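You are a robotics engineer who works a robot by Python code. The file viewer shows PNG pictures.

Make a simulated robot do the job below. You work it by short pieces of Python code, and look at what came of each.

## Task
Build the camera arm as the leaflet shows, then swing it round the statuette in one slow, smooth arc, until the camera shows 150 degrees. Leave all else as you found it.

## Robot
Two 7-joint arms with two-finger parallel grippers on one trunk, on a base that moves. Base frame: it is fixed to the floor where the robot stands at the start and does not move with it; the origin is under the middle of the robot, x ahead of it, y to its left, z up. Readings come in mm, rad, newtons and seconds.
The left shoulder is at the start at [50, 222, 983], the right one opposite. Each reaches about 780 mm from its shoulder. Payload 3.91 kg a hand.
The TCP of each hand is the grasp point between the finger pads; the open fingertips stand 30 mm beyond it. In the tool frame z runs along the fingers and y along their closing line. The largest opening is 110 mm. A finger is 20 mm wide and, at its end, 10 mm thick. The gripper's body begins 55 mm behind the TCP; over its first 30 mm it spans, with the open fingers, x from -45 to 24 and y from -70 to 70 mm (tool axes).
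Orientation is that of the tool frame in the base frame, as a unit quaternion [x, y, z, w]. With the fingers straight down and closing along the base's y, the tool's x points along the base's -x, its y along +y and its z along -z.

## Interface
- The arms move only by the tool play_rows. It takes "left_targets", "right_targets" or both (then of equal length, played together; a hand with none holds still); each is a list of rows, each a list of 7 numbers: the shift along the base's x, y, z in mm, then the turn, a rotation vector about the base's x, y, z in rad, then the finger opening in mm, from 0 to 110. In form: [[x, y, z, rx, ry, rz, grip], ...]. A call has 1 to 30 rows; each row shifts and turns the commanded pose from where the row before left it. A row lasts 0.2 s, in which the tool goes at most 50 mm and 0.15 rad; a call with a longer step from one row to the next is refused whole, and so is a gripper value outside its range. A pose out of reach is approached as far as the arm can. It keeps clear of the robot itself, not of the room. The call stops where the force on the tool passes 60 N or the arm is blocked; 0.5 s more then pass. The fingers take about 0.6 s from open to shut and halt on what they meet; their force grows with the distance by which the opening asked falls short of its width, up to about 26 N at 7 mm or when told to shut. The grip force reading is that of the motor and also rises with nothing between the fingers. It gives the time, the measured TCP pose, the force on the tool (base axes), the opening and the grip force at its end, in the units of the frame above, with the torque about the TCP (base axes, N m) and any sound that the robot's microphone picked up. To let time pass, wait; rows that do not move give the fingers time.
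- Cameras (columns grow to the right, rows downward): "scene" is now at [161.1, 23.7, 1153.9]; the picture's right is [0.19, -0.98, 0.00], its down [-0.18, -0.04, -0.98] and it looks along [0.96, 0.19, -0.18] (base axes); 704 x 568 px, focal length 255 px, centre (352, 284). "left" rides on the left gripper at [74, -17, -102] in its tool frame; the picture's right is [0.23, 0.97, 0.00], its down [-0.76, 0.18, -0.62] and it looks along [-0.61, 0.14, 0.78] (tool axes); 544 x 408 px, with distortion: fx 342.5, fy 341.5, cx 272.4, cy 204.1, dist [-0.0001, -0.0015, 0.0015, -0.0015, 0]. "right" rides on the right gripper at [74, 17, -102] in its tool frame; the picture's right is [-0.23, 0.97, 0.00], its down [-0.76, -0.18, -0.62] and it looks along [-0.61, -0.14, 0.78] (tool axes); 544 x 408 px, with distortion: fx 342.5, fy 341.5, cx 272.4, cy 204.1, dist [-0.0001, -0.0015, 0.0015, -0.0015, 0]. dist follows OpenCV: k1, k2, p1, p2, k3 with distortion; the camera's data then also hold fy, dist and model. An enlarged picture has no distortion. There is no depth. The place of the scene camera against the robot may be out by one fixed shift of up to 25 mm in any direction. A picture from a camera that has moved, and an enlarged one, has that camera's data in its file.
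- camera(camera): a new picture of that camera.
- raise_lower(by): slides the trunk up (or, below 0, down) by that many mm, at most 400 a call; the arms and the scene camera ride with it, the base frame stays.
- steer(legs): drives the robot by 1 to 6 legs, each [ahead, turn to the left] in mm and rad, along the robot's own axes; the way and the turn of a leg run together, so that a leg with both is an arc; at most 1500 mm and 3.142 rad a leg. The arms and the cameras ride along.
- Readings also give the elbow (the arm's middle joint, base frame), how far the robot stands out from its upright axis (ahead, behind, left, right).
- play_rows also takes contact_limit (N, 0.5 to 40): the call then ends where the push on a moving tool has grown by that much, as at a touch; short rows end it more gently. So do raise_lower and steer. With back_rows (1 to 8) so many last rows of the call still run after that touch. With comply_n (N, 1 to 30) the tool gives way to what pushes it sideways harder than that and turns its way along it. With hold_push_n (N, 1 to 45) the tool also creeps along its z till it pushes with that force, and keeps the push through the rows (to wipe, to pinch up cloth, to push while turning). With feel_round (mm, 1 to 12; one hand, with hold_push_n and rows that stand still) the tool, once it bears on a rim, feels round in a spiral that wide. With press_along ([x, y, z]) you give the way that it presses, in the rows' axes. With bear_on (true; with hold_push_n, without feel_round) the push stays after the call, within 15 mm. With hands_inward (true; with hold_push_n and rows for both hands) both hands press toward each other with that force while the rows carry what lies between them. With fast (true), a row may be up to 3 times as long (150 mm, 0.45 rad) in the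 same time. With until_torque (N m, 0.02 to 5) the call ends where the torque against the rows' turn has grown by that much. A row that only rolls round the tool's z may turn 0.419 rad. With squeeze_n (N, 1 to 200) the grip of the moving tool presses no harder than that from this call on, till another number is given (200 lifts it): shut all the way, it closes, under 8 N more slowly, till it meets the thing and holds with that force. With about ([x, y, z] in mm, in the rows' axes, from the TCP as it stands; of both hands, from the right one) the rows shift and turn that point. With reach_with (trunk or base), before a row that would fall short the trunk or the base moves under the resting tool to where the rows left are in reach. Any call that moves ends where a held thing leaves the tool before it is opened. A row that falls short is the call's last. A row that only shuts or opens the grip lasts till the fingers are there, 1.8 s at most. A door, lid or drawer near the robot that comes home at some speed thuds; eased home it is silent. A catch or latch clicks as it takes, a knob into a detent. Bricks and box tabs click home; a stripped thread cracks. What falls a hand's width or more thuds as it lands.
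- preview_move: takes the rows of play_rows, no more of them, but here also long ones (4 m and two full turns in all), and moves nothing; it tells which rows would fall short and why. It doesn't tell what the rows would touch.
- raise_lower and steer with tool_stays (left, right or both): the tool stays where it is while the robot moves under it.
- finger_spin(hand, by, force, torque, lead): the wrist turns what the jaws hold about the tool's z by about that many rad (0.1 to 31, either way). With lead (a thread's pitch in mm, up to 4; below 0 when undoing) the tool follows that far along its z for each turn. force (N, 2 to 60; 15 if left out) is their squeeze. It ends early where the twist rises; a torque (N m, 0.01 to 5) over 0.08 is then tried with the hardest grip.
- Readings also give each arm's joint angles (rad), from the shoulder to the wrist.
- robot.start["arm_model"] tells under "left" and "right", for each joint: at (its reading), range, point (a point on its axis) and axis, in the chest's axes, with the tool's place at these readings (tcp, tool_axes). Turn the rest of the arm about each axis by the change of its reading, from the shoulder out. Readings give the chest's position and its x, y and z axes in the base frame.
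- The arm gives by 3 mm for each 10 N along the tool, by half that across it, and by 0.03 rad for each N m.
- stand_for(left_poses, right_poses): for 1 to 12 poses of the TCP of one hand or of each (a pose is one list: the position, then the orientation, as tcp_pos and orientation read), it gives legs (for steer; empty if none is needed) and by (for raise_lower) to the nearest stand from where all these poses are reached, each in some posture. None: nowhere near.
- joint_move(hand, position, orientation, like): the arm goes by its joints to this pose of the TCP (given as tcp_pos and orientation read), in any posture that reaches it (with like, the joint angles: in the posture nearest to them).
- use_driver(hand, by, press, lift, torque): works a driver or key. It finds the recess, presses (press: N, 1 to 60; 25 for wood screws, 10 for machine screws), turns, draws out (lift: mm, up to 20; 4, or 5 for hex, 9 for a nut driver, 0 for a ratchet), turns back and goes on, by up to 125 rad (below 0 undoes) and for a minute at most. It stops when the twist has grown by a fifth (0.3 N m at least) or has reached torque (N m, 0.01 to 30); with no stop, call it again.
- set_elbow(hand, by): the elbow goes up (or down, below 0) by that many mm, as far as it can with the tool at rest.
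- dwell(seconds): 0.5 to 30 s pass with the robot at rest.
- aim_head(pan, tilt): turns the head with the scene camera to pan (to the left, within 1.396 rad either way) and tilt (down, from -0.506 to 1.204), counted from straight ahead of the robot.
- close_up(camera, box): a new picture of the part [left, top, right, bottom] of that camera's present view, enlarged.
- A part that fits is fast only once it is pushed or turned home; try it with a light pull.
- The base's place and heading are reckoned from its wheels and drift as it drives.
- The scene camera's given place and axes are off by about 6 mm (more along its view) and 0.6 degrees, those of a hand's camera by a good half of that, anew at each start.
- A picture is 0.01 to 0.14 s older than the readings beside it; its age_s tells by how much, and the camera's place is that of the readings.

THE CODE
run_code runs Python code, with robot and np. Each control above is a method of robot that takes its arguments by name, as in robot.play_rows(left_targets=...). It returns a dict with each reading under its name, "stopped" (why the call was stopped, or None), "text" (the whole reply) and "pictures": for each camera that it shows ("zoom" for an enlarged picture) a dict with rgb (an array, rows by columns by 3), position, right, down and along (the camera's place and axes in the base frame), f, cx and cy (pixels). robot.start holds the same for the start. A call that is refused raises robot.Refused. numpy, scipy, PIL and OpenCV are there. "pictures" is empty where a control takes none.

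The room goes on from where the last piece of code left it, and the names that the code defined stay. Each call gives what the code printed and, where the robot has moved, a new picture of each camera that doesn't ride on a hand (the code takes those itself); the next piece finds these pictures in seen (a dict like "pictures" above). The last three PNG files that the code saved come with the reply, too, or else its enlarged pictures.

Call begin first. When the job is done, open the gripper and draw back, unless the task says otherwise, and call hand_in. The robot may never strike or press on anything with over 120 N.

Request:
begin()

```text
The code runs in /workdir/runs/start0.
clock: 0.0
left_tcp_pos: [286.1, 367.3, 1003.8]
left_orientation: [0.0, 1.0, 0.0, 0.0]
left_wrist_force: [0.3, -0.8, -0.8]
left_torque: [-0.02, 0.0, 0.04]
left_finger_gap: 110.3
left_grip_force: 0.1
left_joint angles: [0.267, 2.044, 0.204, 2.011, 2.208, -1.778, 0.492]
left_elbow: [31.9, 485.5, 1119.8]
right_tcp_pos: [403.3, 14.5, 999.4]
right_orientation: [0.001, 1.0, 0.001, 0.0]
right_wrist_force: [-0.4, 0.2, 0.6]
right_torque: [0.02, -0.03, 0.01]
right_finger_gap: 110.1
right_grip_force: 0.1
right_joint angles: [1.944, 0.148, -1.356, 1.403, -1.236, 1.883, -1.791]
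right_elbow: [325.1, -247.3, 1094.3]
trunk travel left (down, up): [-225.0, 257.0]
robot x, y, heading: [0.8, -0.4, -0.002]
stands out: [449.0, 293.0, 558.0, 310.0]
chest position: [0.4, 0.5, 982.9]
chest axes: [[1.0, 0.0, 0.0], [0.0, 1.0, 0.0], [0.0, 0.0, 1.0]]
head pan, tilt: [0.194, 0.183]
at 0 s; pictures: scene
```

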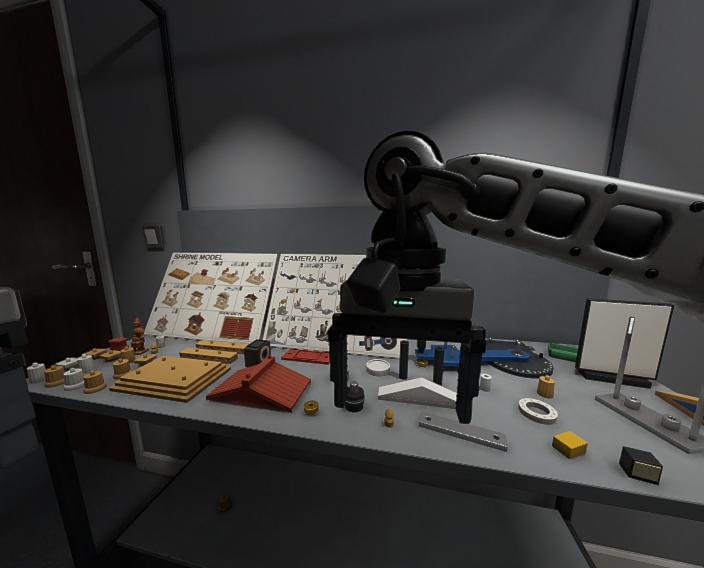

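```python
import json
print(robot.start.keys())
for k,v in robot.start.items():
    if k not in ('pictures','text'): print(k, v)
print({k:(v if k!='rgb' else v.shape) for k,v in robot.start['pictures']['scene'].items()})
from PIL import Image
def save(p,name):
    Image.fromarray(np.asarray(p['rgb']).astype(np.uint8)).save(name)
r=robot.camera(camera='right'); save(r['pictures']['right'],'r.png'); print({k:(v if k!='rgb' else v.shape) for k,v in r['pictures']['right'].items()})
r=robot.camera(camera='left'); save(r['pictures']['left'],'l.png')
```

```text
dict_keys(['stopped', 'text', 'clock', 'left_tcp_pos', 'left_orientation', 'left_wrist_force', 'left_torque', 'left_finger_gap', 'left_grip_force', 'left_joint angles', 'left_elbow', 'right_tcp_pos', 'right_orientation', 'right_wrist_force', 'right_torque', 'right_finger_gap', 'right_grip_force', 'right_joint angles', 'right_elbow', 'trunk travel left (down, up)', 'robot x, y, heading', 'stands out', 'chest position', 'chest axes', 'head pan, tilt', 'pictures', 'arm_model'])
stopped None
clock 0.0
left_tcp_pos [286.1, 367.3, 1003.8]
left_orientation [0.0, 1.0, 0.0, 0.0]
left_wrist_force [0.3, -0.8, -0.8]
left_torque [-0.02, 0.0, 0.04]
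left_finger_gap 110.3
left_grip_force 0.1
left_joint angles [0.267, 2.044, 0.204, 2.011, 2.208, -1.778, 0.492]
left_elbow [31.9, 485.5, 1119.8]
right_tcp_pos [403.3, 14.5, 999.4]
right_orientation [0.001, 1.0, 0.001, 0.0]
right_wrist_force [-0.4, 0.2, 0.6]
right_torque [0.02, -0.03, 0.01]
right_finger_gap 110.1
right_grip_force 0.1
right_joint angles [1.944, 0.148, -1.356, 1.403, -1.236, 1.883, -1.791]
right_elbow [325.1, -247.3, 1094.3]
trunk travel left (down, up) [-225.0, 257.0]
robot x, y, heading [0.8, -0.4, -0.002]
stands out [449.0, 293.0, 558.0, 310.0]
chest position [0.4, 0.5, 982.9]
chest axes [[1.0, 0.0, 0.0], [0.0, 1.0, 0.0], [0.0, 0.0, 1.0]]
head pan, tilt [0.194, 0.183]
arm_model {'left': {'at': [0.26773, 2.04308, 0.2049, 2.01044, 2.20714, -1.77814, 0.49253], 'range': [[-1.15192, 2.96706], [-0.40143, 2.56563], [-2.56563, 2.56563], [0.03491, 2.51327], [-2.86234, 2.86234], [-2.00713, 2.00713], [-3.00197, 3.00197]], 'point': [[50.0, 157.8, 0.0], [50.0, 222.2, 0.0], [39.3, 301.7, 39.2], [32.1, 485.4, 139.2], [117.0, 458.1, 169.9], [285.9, 367.5, 210.2], [285.9, 367.5, 155.2]], 'axis': [[0.0, -1.0, 0.0], [0.9644, 0.0, 0.2646], [0.1204, -0.8905, -0.4387], [0.427, 0.4454, -0.787], [-0.8622, 0.4628, -0.2059], [-0.4729, -0.8811, -0.0002], [-0.0001, -0.0002, 1.0]], 'slides': [False, False, False, False, False, False, False], 'tcp': [285.9, 367.5, 20.2], 'tool_axes': [[-1.0, 0.0, -0.0001], [0.0, 1.0, 0.0002], [0.0001, 0.0002, -1.0]]}, 'right': {'at': [1.94395, 0.14888, -1.3563, 1.40412, -1.23517, 1.88304, -1.79141], 'range': [[-1.15192, 2.96706], [-0.40143, 2.56563], [-2.56563, 2.56563], [0.03491, 2.51327], [-2.86234, 2.86234], [-2.00713, 2.00713], [-3.00197, 3.00197]], 'point': [[50.0, -157.8, 0.0], [50.0, -222.2, 0.0], [132.2, -235.5, 32.2], [325.2, -247.0, 112.3],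 [362.5, -167.6, 146.9], [403.5, 14.2, 207.1], [403.5, 14.2, 152.1]], 'axis': [[0.0, -1.0, 0.0], [0.3645, 0.0, -0.9312], [0.9209, -0.1483, 0.3605], [-0.3855, -0.2106, 0.8983], [0.2093, 0.9283, 0.3074], [-0.9755, 0.2201, -0.0005], [0.0005, 0.0001, -1.0]], 'slides': [False, False, False, False, False, False, False], 'tcp': [403.6, 14.2, 17.1], 'tool_axes': [[-1.0, 0.0013, -0.0005], [0.0013, 1.0, 0.0001], [0.0005, 0.0001, -1.0]]}}
{'position': array([ 161.1,   23.7, 1153.9]), 'right': array([ 0.192 , -0.9814,  0.    ]), 'down': array([-0.1796, -0.0351, -0.9831]), 'along': array([ 0.9648,  0.1888, -0.183 ]), 'f': 254.7, 'cx': 352.0, 'cy': 284.0, 'age_s': 0.043, 'rgb': (568, 704, 3)}
{'position': array([ 329.2,   32.5, 1100.7]), 'right': array([ 0.2295,  0.9733, -0.001 ]), 'down': array([ 0.7609, -0.1787,  0.6238]), 'along': array([ 0.6069, -0.1439, -0.7816]), 'f': 342.5, 'cx': 272.4, 'cy': 204.1, 'fy': 341.5, 'dist': array([-0.0001, -0.0015,  0.0015, -0.0015,  0.    ]), 'model': 'radial', 'age_s': 0.025, 'rgb': (408, 544, 3)}
at 0 s; pictures: r.png, l.png
```

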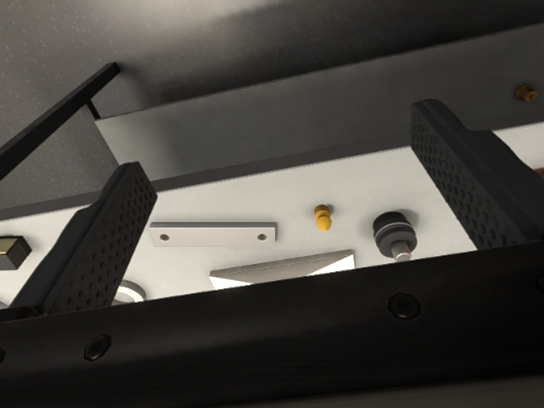

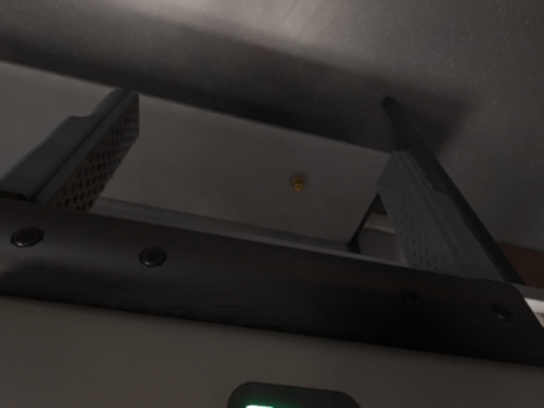

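```python
from scipy.spatial.transform import Rotation as Rot
import cv2
S={}
def upd(r):
    for k,v in r.items():
        if k not in('pictures',): S[k]=v
    return r
upd(robot.start)
def brief(r,h=None):
    hs=[h] if h else ['left','right']
    out=f"stopped={r.get('stopped')} t={r.get('clock')}"
    for h in hs:
        if h+'_tcp_pos' in r:
            out+=f"\n {h}: pos={r[h+'_tcp_pos']} q={r[h+'_orientation']} F={r[h+'_wrist_force']} T={r[h+'_torque']} gap={r[h+'_finger_gap']} gf={r[h+'_grip_force']}"
    print(out)
r=upd(robot.play_rows(right_targets=[[-10,-35,3,0,0,0,110]]*10))
print(r['text'])
r=upd(robot.aim_head(pan=0.0,tilt=0.45))
print(r['text'])
```

```text
clock: 2.5
left_tcp_pos: [286.1, 367.3, 1003.8]
left_orientation: [0.0, 1.0, 0.0, 0.0]
left_wrist_force: [-0.2, 0.4, -0.8]
left_torque: [0.01, 0.0, -0.02]
left_finger_gap: 110.3
left_grip_force: 0.0
left_joint angles: [0.267, 2.044, 0.206, 2.009, 2.208, -1.778, 0.492]
left_elbow: [31.9, 485.5, 1119.8]
right_tcp_pos: [302.3, -338.3, 1029.7]
right_orientation: [0.0, 1.0, 0.002, 0.0]
right_wrist_force: [-0.5, 0.2, -0.1]
right_torque: [0.01, 0.01, -0.03]
right_finger_gap: 110.1
right_grip_force: 0.2
right_joint angles: [2.763, 1.23, -2.089, 1.93, -0.99, 2.016, -2.409]
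right_elbow: [101.8, -495.8, 1087.1]
right joints allow a turn about the tool's z of: [5.411, -0.524]
trunk travel left (down, up): [-225.0, 257.0]
robot x, y, heading: [0.8, -0.4, -0.002]
stands out: [351.0, 293.0, 558.0, 565.0]
chest position: [1.1, 0.1, 981.8]
chest axes: [[1.0, 0.0001, -0.0001], [-0.0001, 1.0, -0.0001], [0.0001, 0.0001, 1.0]]
head pan, tilt: [0.194, 0.183]
clock: 3.7
left_tcp_pos: [286.1, 367.3, 1003.8]
left_orientation: [0.0, 1.0, 0.0, 0.0]
left_wrist_force: [-0.6, -0.6, 0.2]
left_torque: [0.0, 0.03, 0.02]
left_finger_gap: 110.3
left_grip_force: 0.2
left_joint angles: [0.267, 2.044, 0.206, 2.009, 2.208, -1.778, 0.492]
left_elbow: [31.9, 485.5, 1119.8]
right_tcp_pos: [302.5, -338.2, 1029.2]
right_orientation: [0.001, 1.0, 0.0, 0.0]
right_wrist_force: [0.4, 0.2, 0.1]
right_torque: [0.04, 0.0, -0.01]
right_finger_gap: 110.1
right_grip_force: 0.1
right_joint angles: [2.759, 1.23, -2.086, 1.932, -0.991, 2.016, -2.407]
right_elbow: [101.8, -495.8, 1087.1]
trunk travel left (down, up): [-225.0, 257.0]
robot x, y, heading: [0.8, -0.4, -0.002]
stands out: [351.0, 293.0, 558.0, 565.0]
chest position: [1.0, 0.0, 981.9]
chest axes: [[1.0, 0.0, 0.0], [0.0, 1.0, 0.0], [0.0, 0.0, 1.0]]
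head pan, tilt: [0.0, 0.449]
at 4 s; pictures: scene
```

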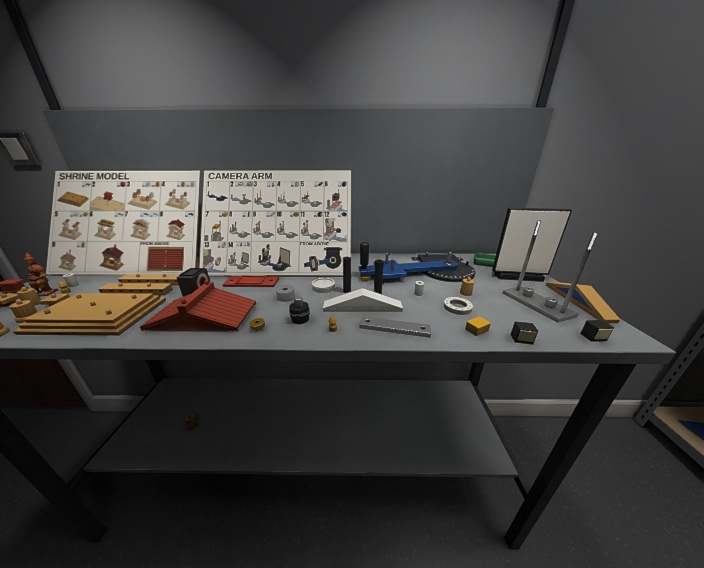

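```python
def zoom(cam,box,name=None):
    r=robot.close_up(camera=cam,box=list(box)); p=r['pictures']['zoom']
    if name: save(p,name)
    return p
p=zoom('scene',[198,165,358,280],'z1.png'); print(p['rgb'].shape,{k:v for k,v in p.items() if k!='rgb'})
p=zoom('scene',[40,165,205,280],'z2.png')
p=zoom('scene',[330,190,640,360],'z3.png')
```

```text
(568, 704, 3) {'position': array([ 159.7,    0. , 1121. ]), 'right': array([ 1.e-04, -1.e+00,  0.e+00]), 'down': array([-4.343e-01, -1.000e-04, -9.007e-01]), 'along': array([ 9.007e-01,  1.000e-04, -4.343e-01]), 'f': 1120.6, 'cx': 677.6, 'cy': 554.6, 'age_s': 0.025}
at 4 s; pictures: z1.png, z2.png, z3.png
```

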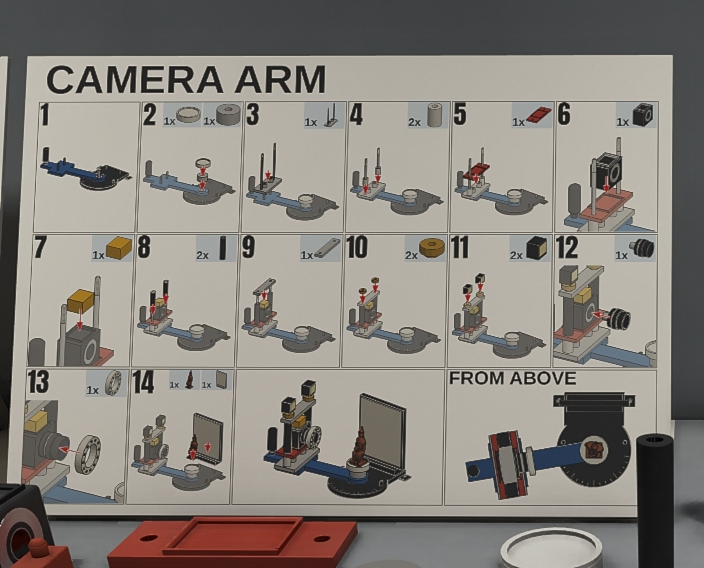

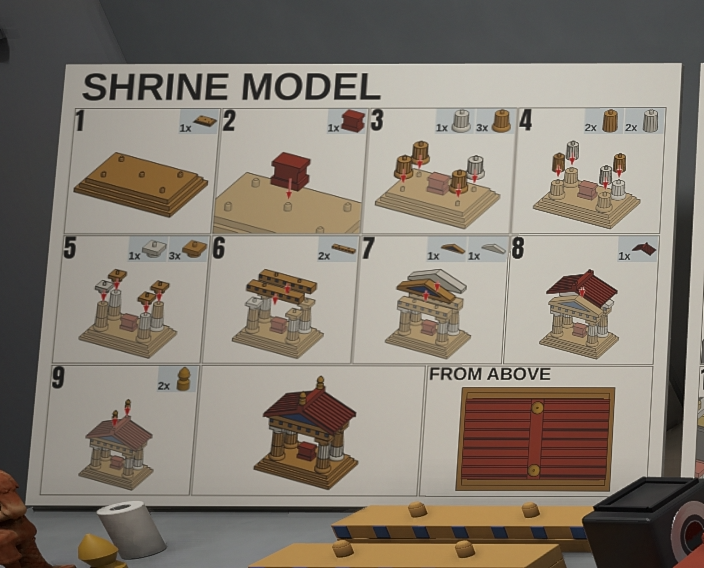

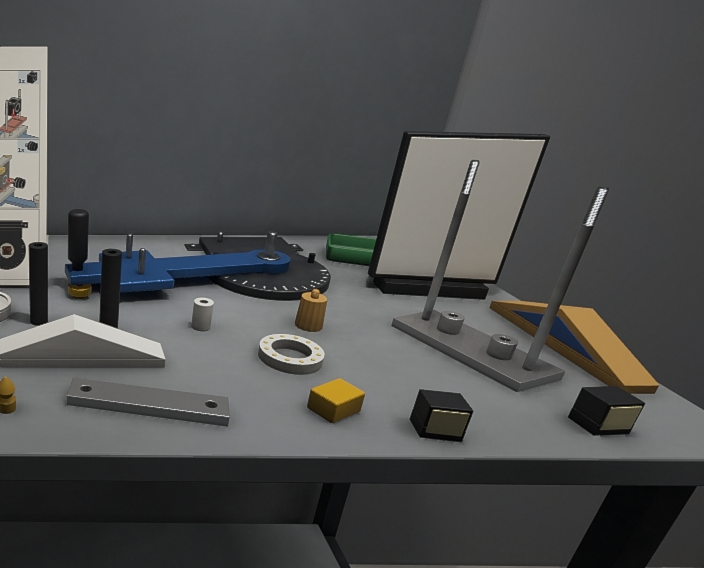

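```python
def zoom_big(cam,box,name,scale=2):
    p=zoom(cam,box)
    im=Image.fromarray(p['rgb']); im=im.resize((im.width*scale,im.height*scale),Image.LANCZOS); im.save(name); return p
p=zoom_big('scene',[202,180,282,244],'z1.png')
p=zoom_big('scene',[275,180,355,244],'z2.png')
p=zoom_big('scene',[200,215,300,280],'z3.png')
```

```text
at 4 s; pictures: z1.png, z2.png, z3.png
```

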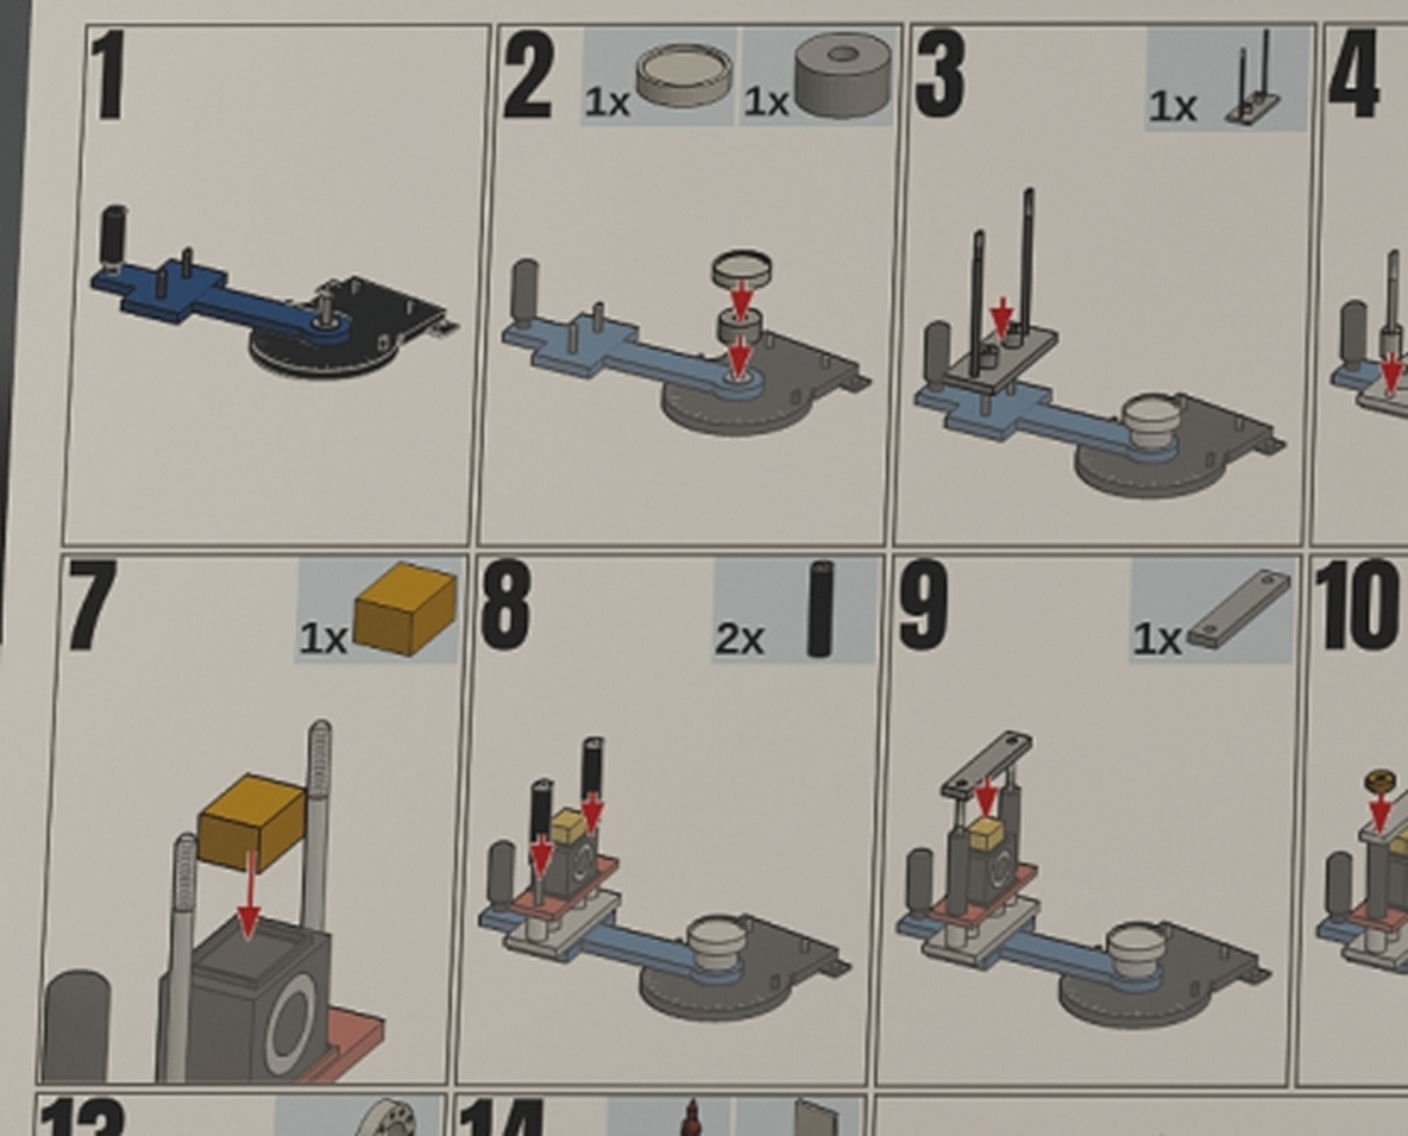

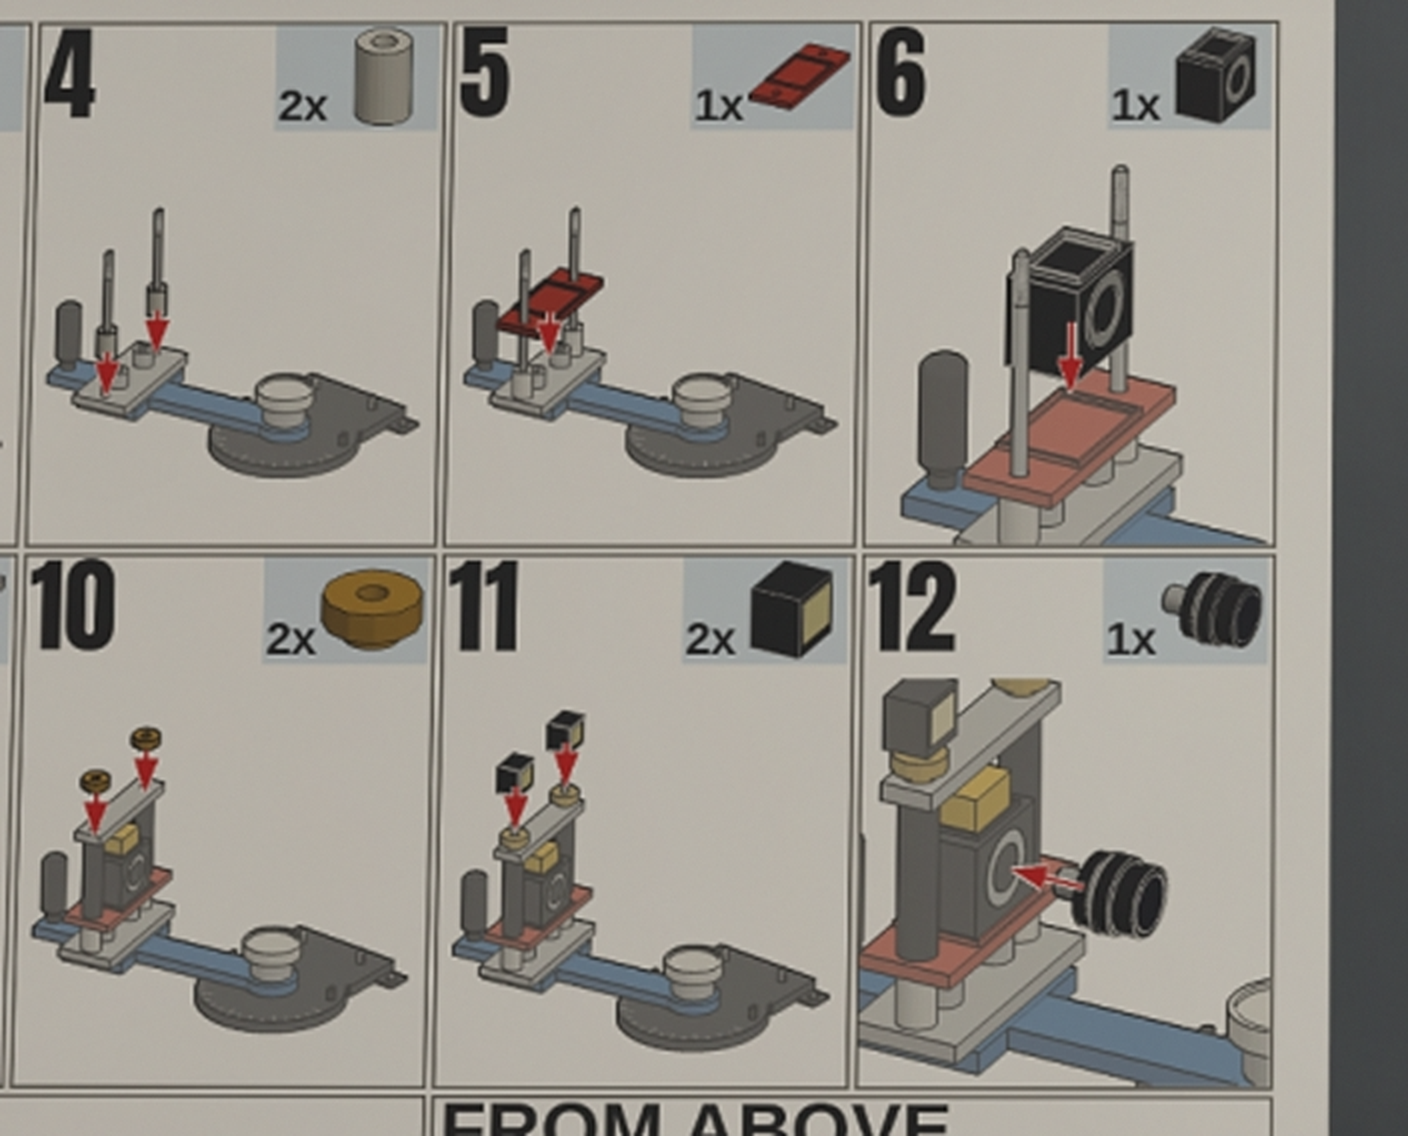

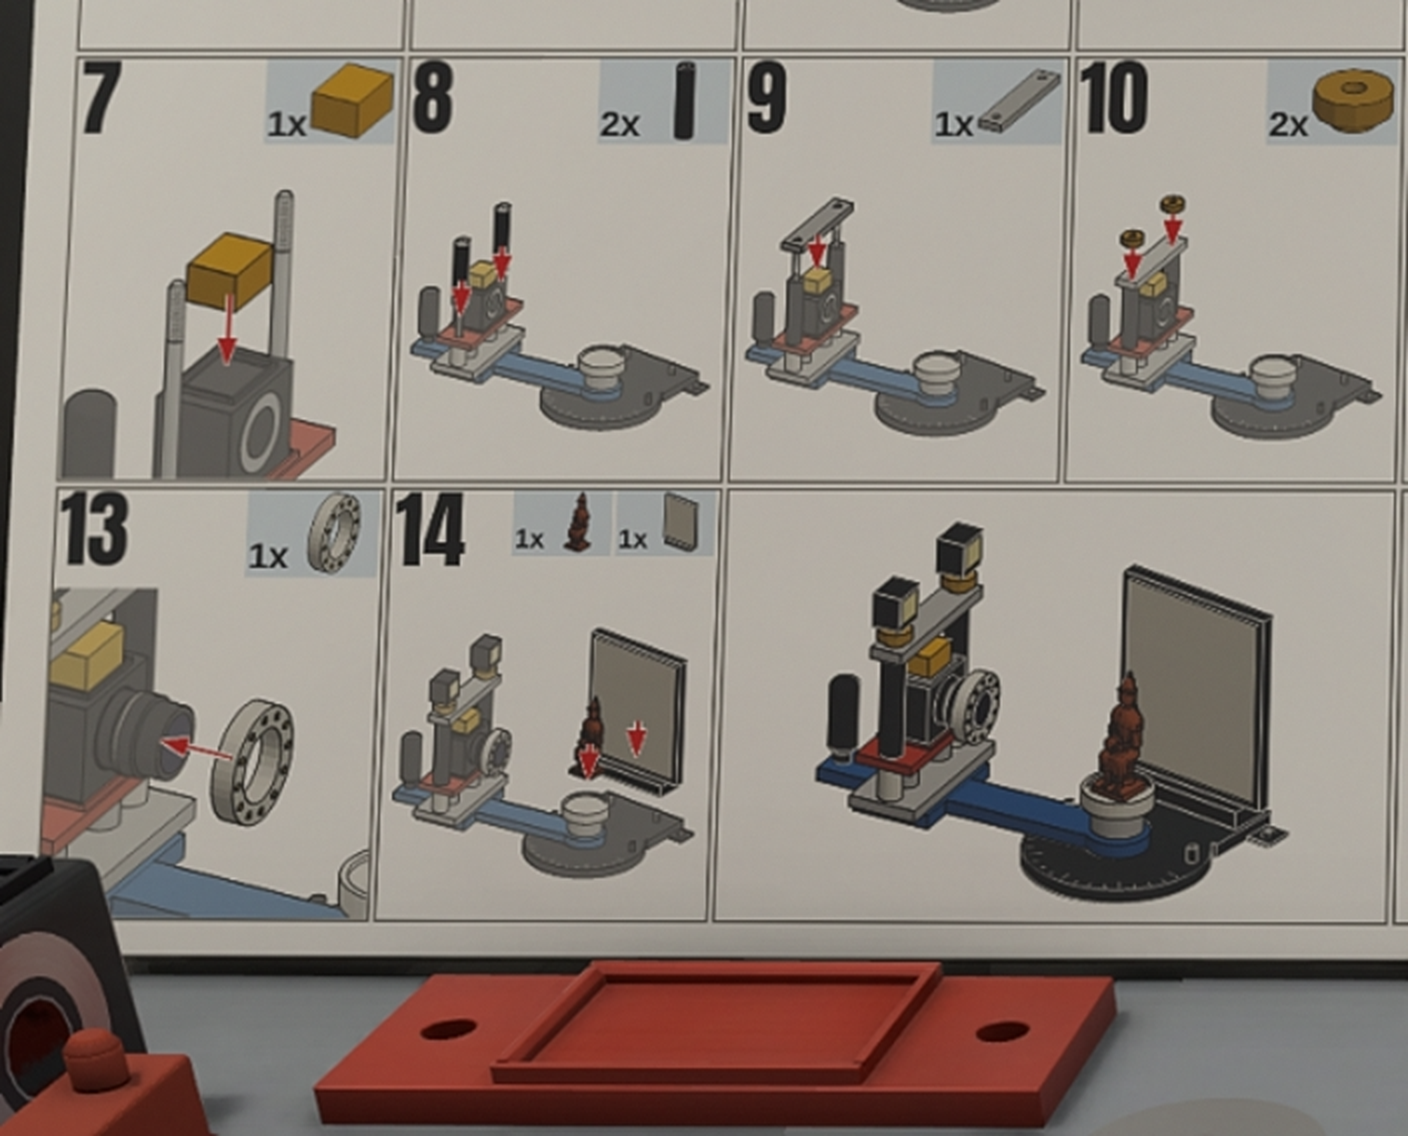

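```python
p=zoom_big('scene',[275,225,355,285],'z1.png')
p=zoom_big('scene',[350,225,490,320],'z2.png')
p=zoom_big('scene',[160,250,370,350],'z3.png')
```

```text
at 4 s; pictures: z1.png, z2.png, z3.png
```

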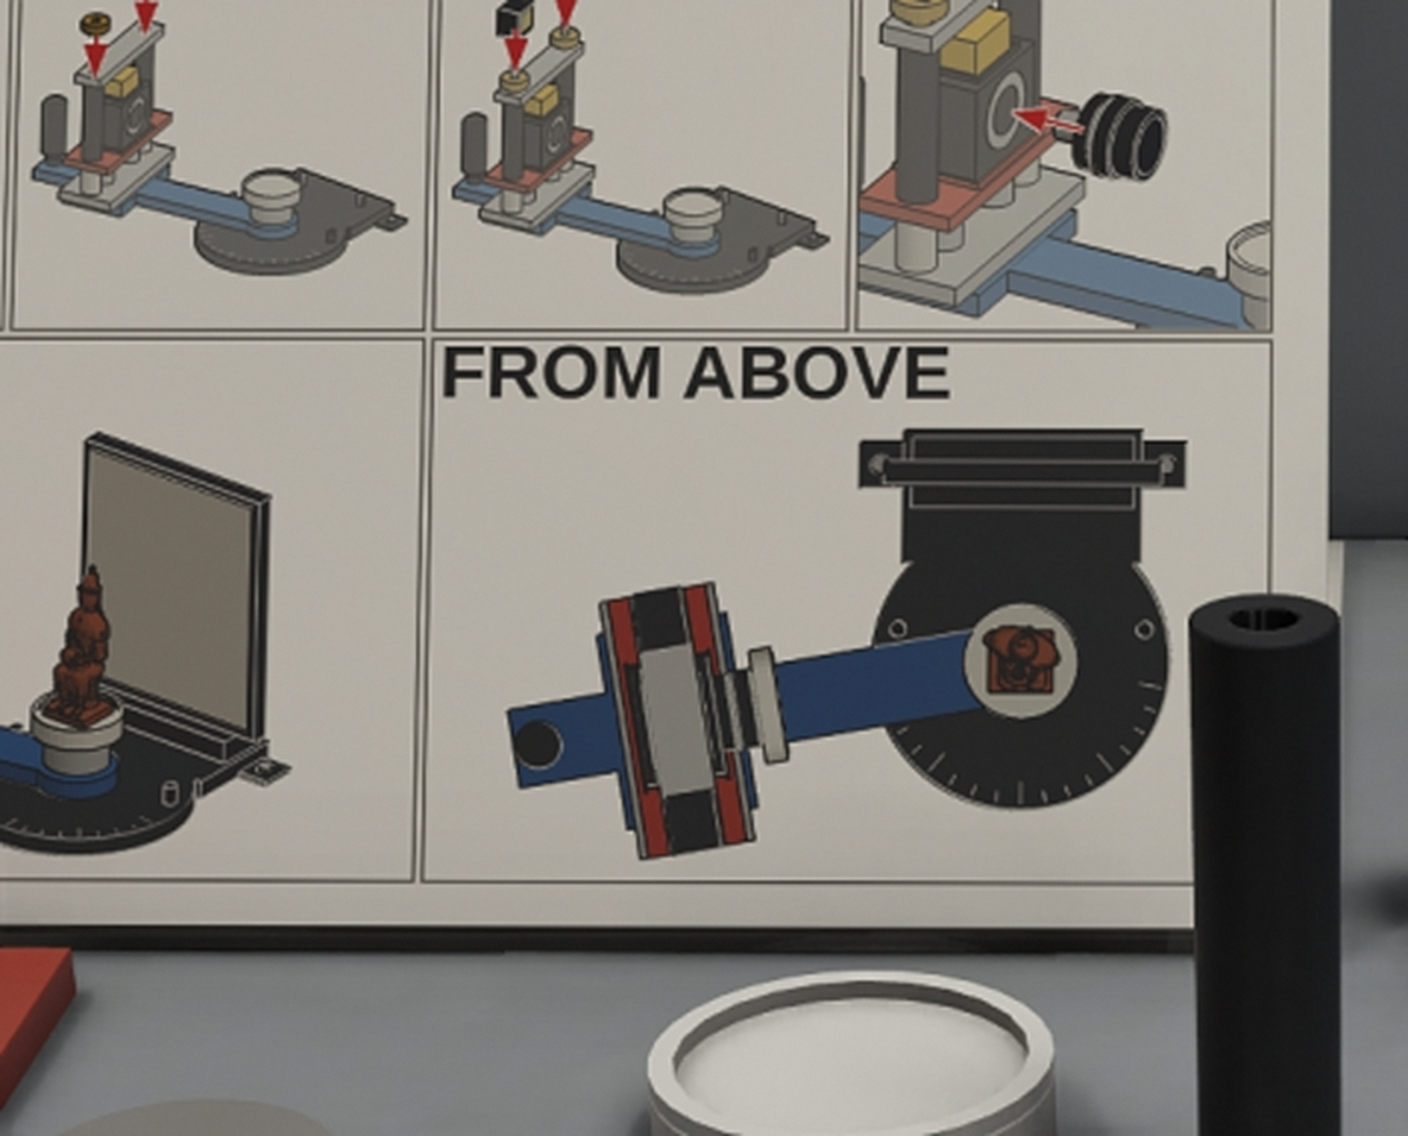

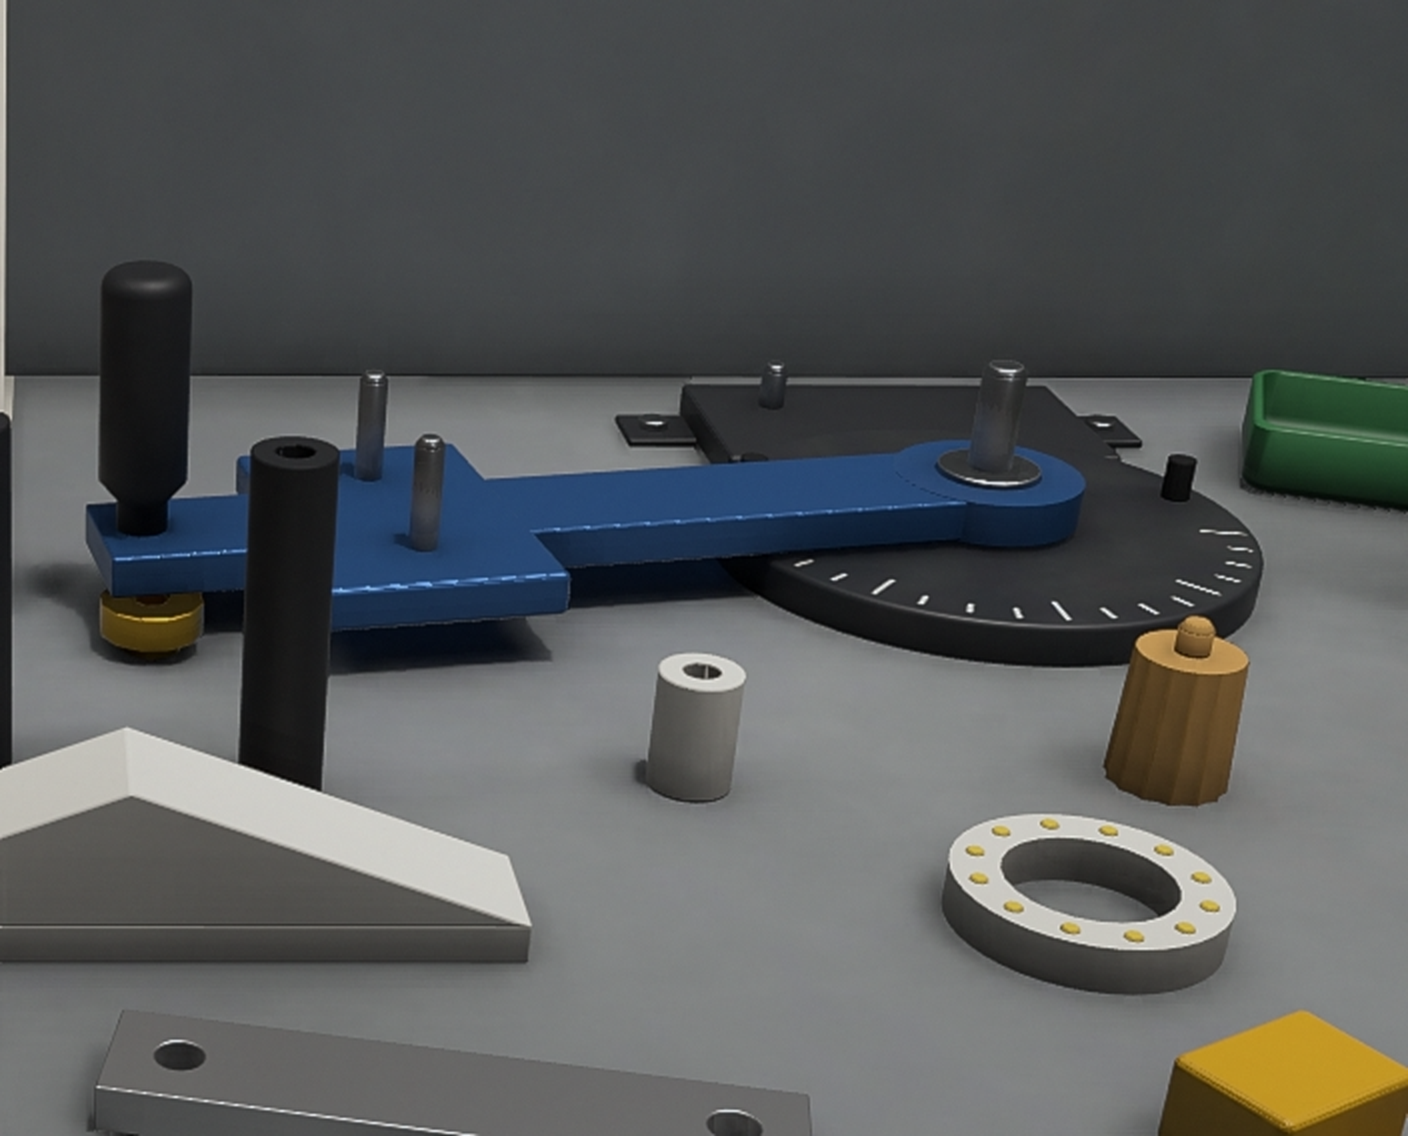

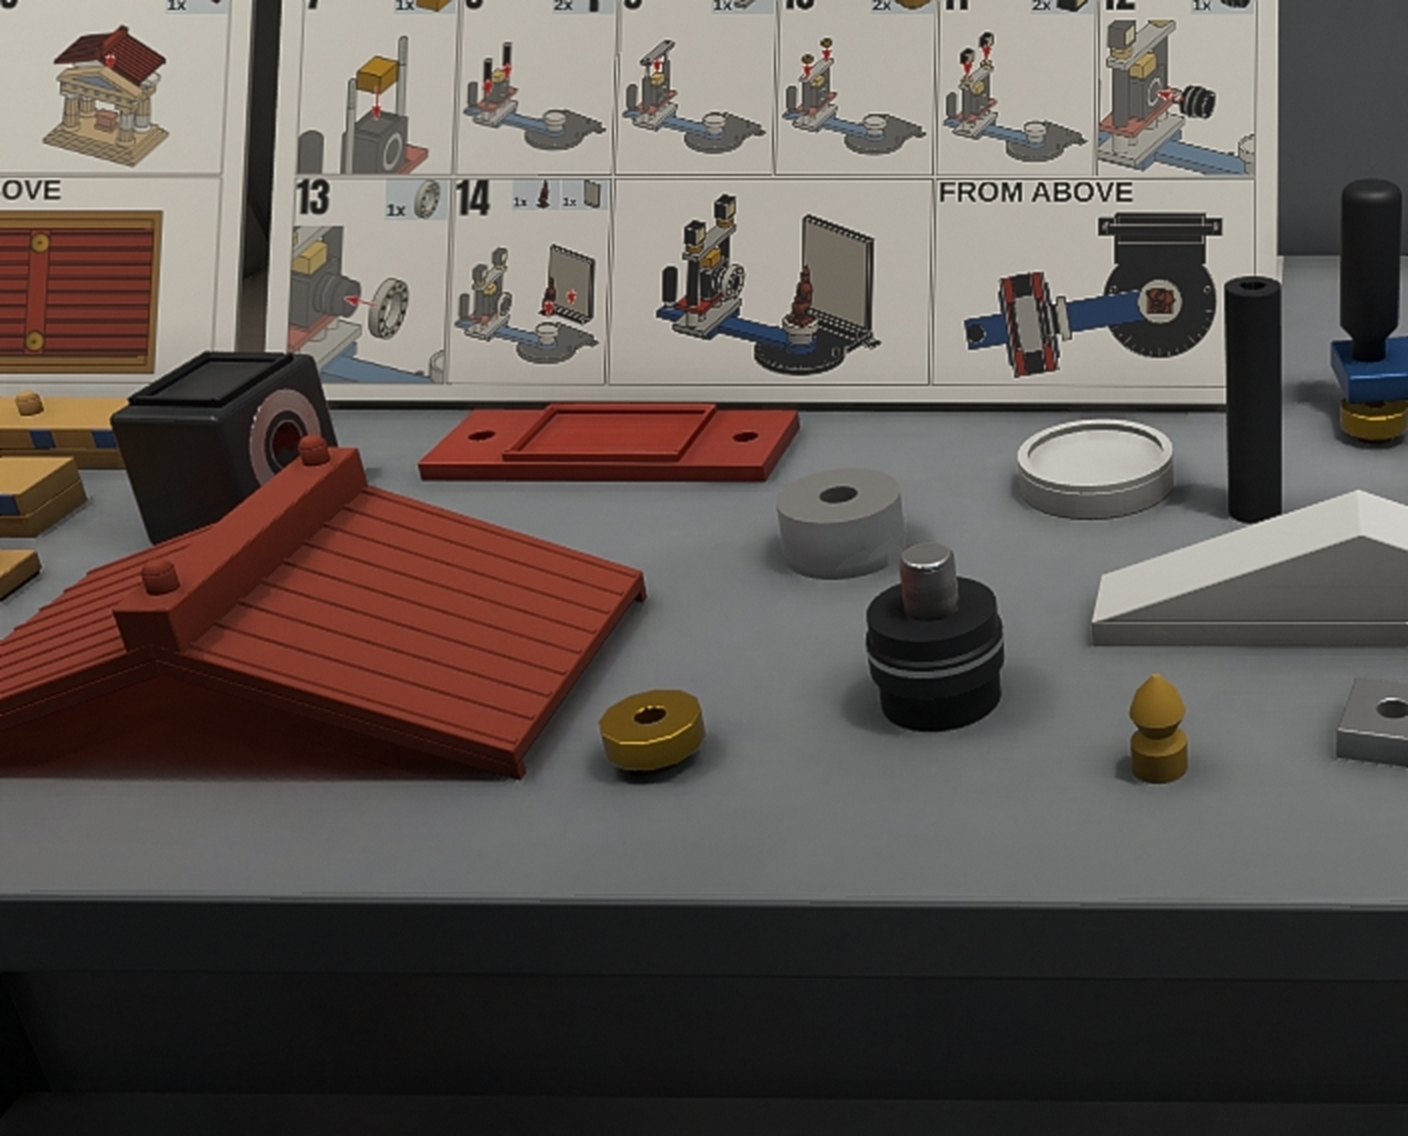

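```python
P={}
P['s0']=seen['scene']
r=upd(robot.raise_lower(by=240)); brief(r); print(r['chest position'])
r=upd(robot.aim_head(pan=0.55,tilt=0.7)); P['s1']=r['pictures']['scene']; save(P['s1'],'a.png')
r=upd(robot.aim_head(pan=-0.4,tilt=0.7)); P['s2']=r['pictures']['scene']; save(P['s2'],'b.png')
r=upd(robot.aim_head(pan=0,tilt=0.7)); P['s3']=r['pictures']['scene']
```

```text
stopped=None t=7.2
 left: pos=[286.2, 366.8, 1242.7] q=[0.0, 1.0, 0.0, 0.0] F=[1.1, -0.1, -0.3] T=[-0.01, -0.01, 0.0] gap=110.3 gf=0.1
 right: pos=[303.4, -338.9, 1269.9] q=[0.001, 1.0, 0.0, 0.0] F=[0.6, -0.1, 0.8] T=[-0.03, 0.03, 0.03] gap=110.1 gf=0.1
[-0.5, 0.6, 1222.8]
Traceback (most recent call last):
  File "code6", line 5, in <module>
    r=upd(robot.aim_head(pan=0.55,tilt=0.7)); P['s1']=r['pictures']['scene']; save(P['s1'],'a.png')
                                                      ~~~~~~~~~~~~~^^^^^^^^^
KeyError: 'scene'
at 9 s; pictures: scene
```

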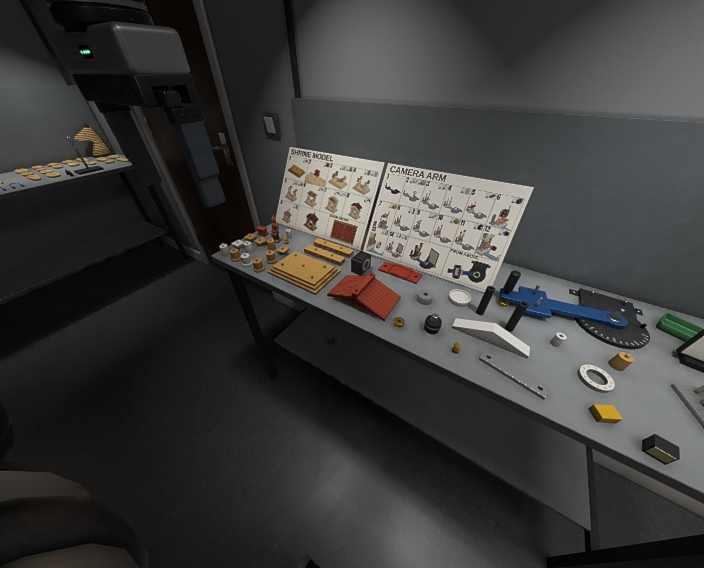

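```python
def cam(c,name=None):
    p=robot.camera(camera=c)['pictures'][c]
    if name: save(p,name)
    return p
P['s1']=cam('scene')
P['s1z']=zoom_big('scene',[205,200,335,300],'a.png')
r=upd(robot.aim_head(pan=-0.4,tilt=0.7)); P['s2']=cam('scene')
P['s2z']=zoom_big('scene',[230,180,520,410],'b.png')
r=upd(robot.aim_head(pan=0,tilt=0.7)); P['s3']=cam('scene')
```

```text
at 11 s; pictures: scene, a.png, b.png
```

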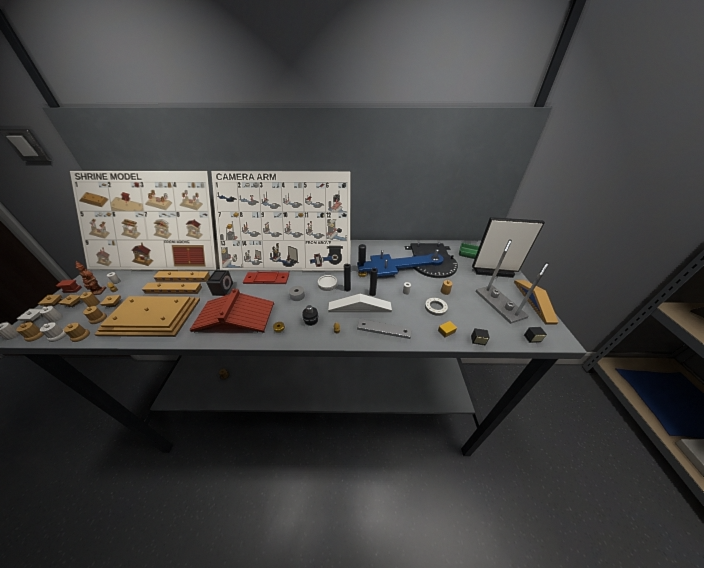

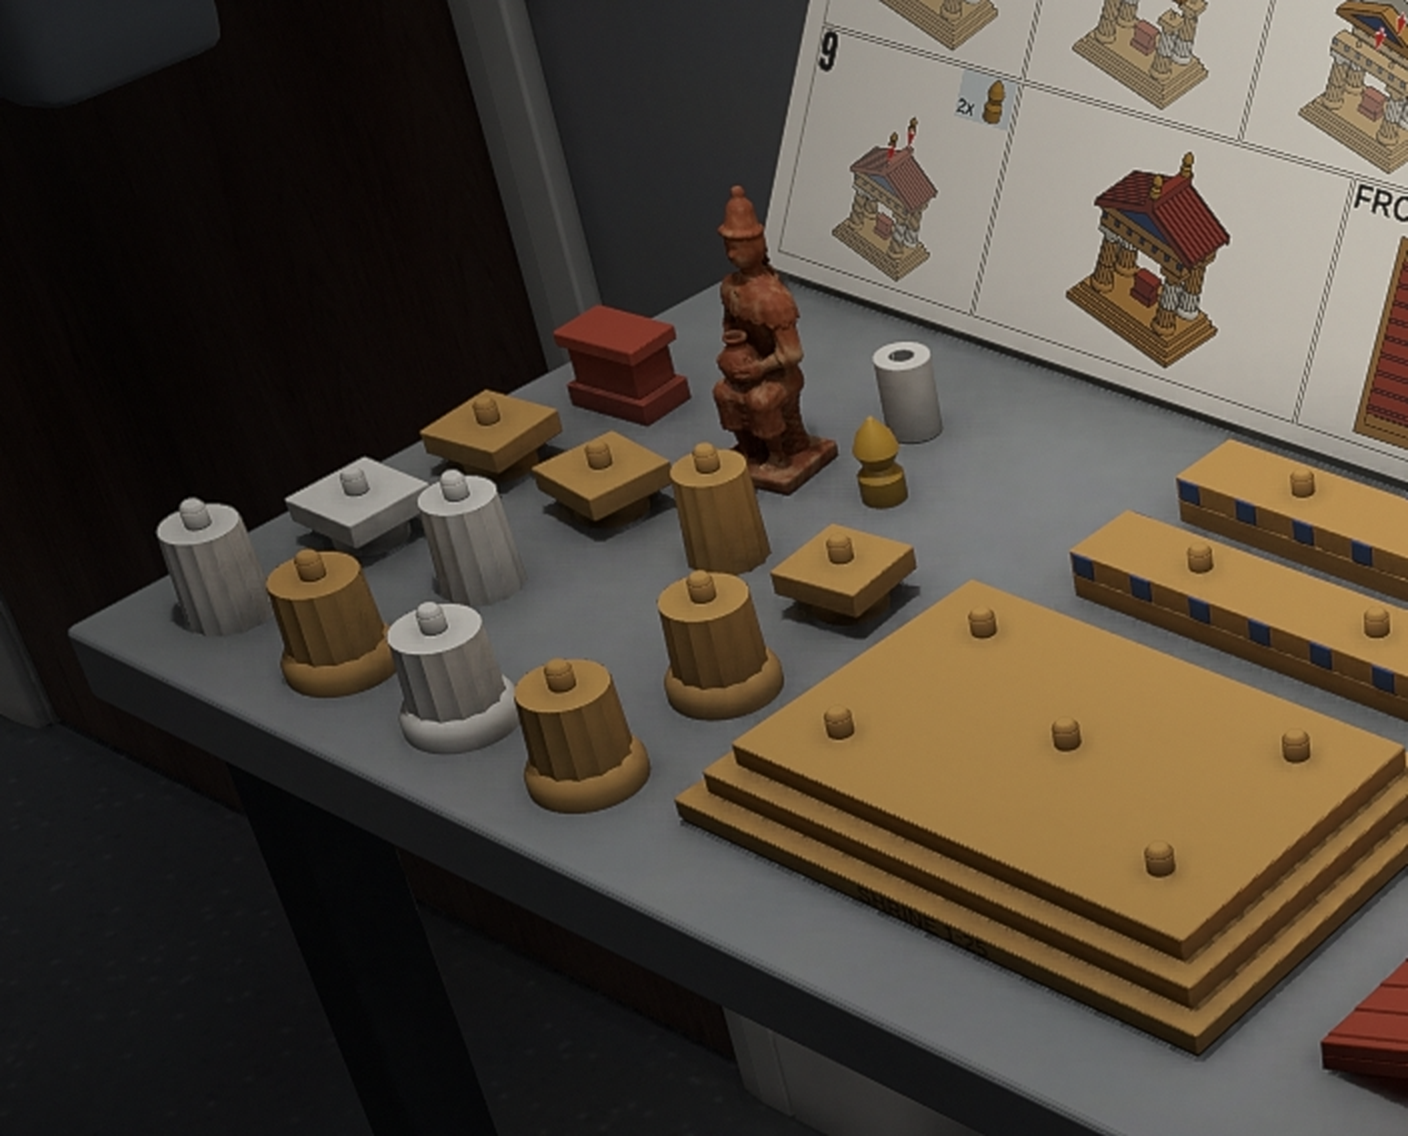

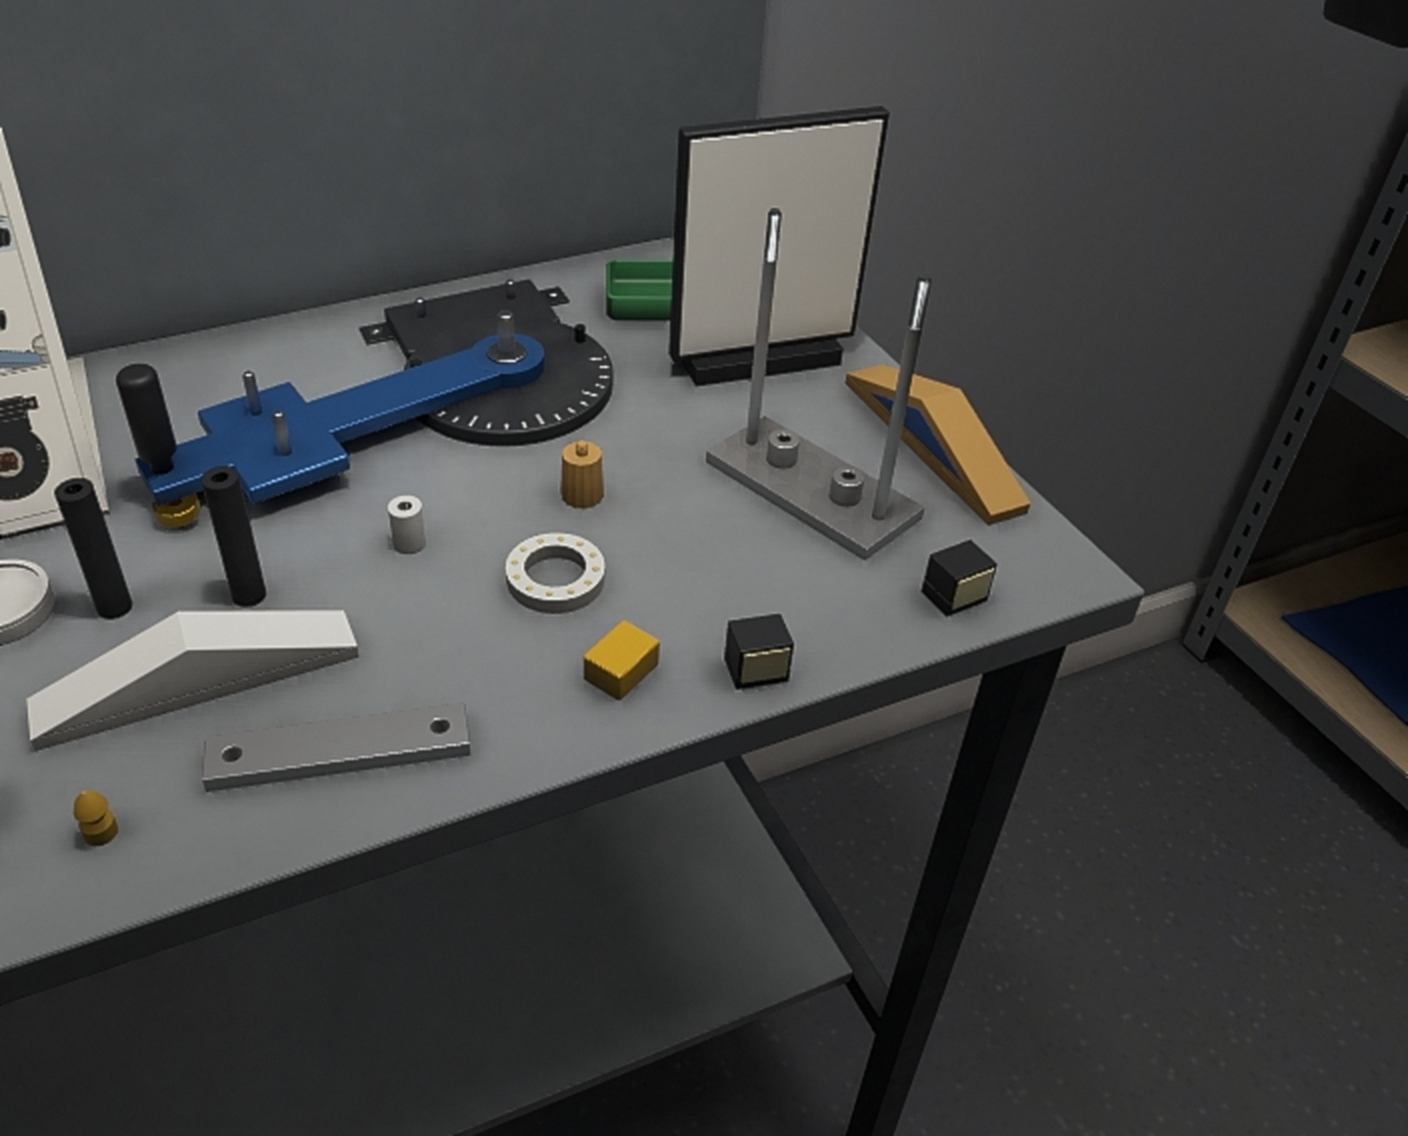

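```python
def ray(p,u,v):
    fx=p['f']; fy=p.get('fy',fx)
    if 'dist' in p and p['dist'] is not None:
        K=np.array([[fx,0,p['cx']],[0,fy,p['cy']],[0,0,1.]])
        x,y=cv2.undistortPoints(np.array([[[u,v]]],float),K,np.array(p['dist'],float))[0,0]
    else: x=(u-p['cx'])/fx; y=(v-p['cy'])/fy
    d=np.array(p['along'])+x*np.array(p['right'])+y*np.array(p['down'])
    return np.array(p['position'],float), d/np.linalg.norm(d)
def onz(p,u,v,z):
    o,d=ray(p,u,v); return o+d*(z-o[2])/d[2]
def tri(obs):
    A=np.zeros((3,3)); b=np.zeros(3); rs=[]
    for p,u,v in obs:
        o,d=ray(p,u,v); M=np.eye(3)-np.outer(d,d); A+=M; b+=M@o; rs.append((o,M))
    X=np.linalg.solve(A,b); return X,[round(float(np.linalg.norm(M@(X-o))),2) for o,M in rs]
def proj(p,X):
    d=np.array(X,float)-p['position']; z=d@p['along']
    return np.array([p['cx']+p['f']*(d@p['right'])/z, p['cy']+p.get('fy',p['f'])*(d@p['down'])/z])
np.set_printoptions(precision=2,suppress=True,linewidth=160)
print(P['s0']['position'],P['s3']['position'])
print(tri([(P['s0'],674,352),(P['s3'],587,352)]))
print(tri([(P['s0'],333,330),(P['s3'],337,332)]))
p=zoom('scene',[205,360,245,392],'a.png')
P['s3a']=zoom_big('scene',[340,205,570,360],'b.png')
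P['s3b']=zoom_big('scene',[180,240,400,360],'c.png')
```

```text
[ 159.7    0.  1121. ] [ 148.6   -0.2 1331.6]
(array([ 499.92, -548.29,  828.38]), [0.17, 0.17])
(array([555.95,  36.14, 833.31]), [0.15, 0.15])
at 11 s; pictures: a.png, b.png, c.png
```

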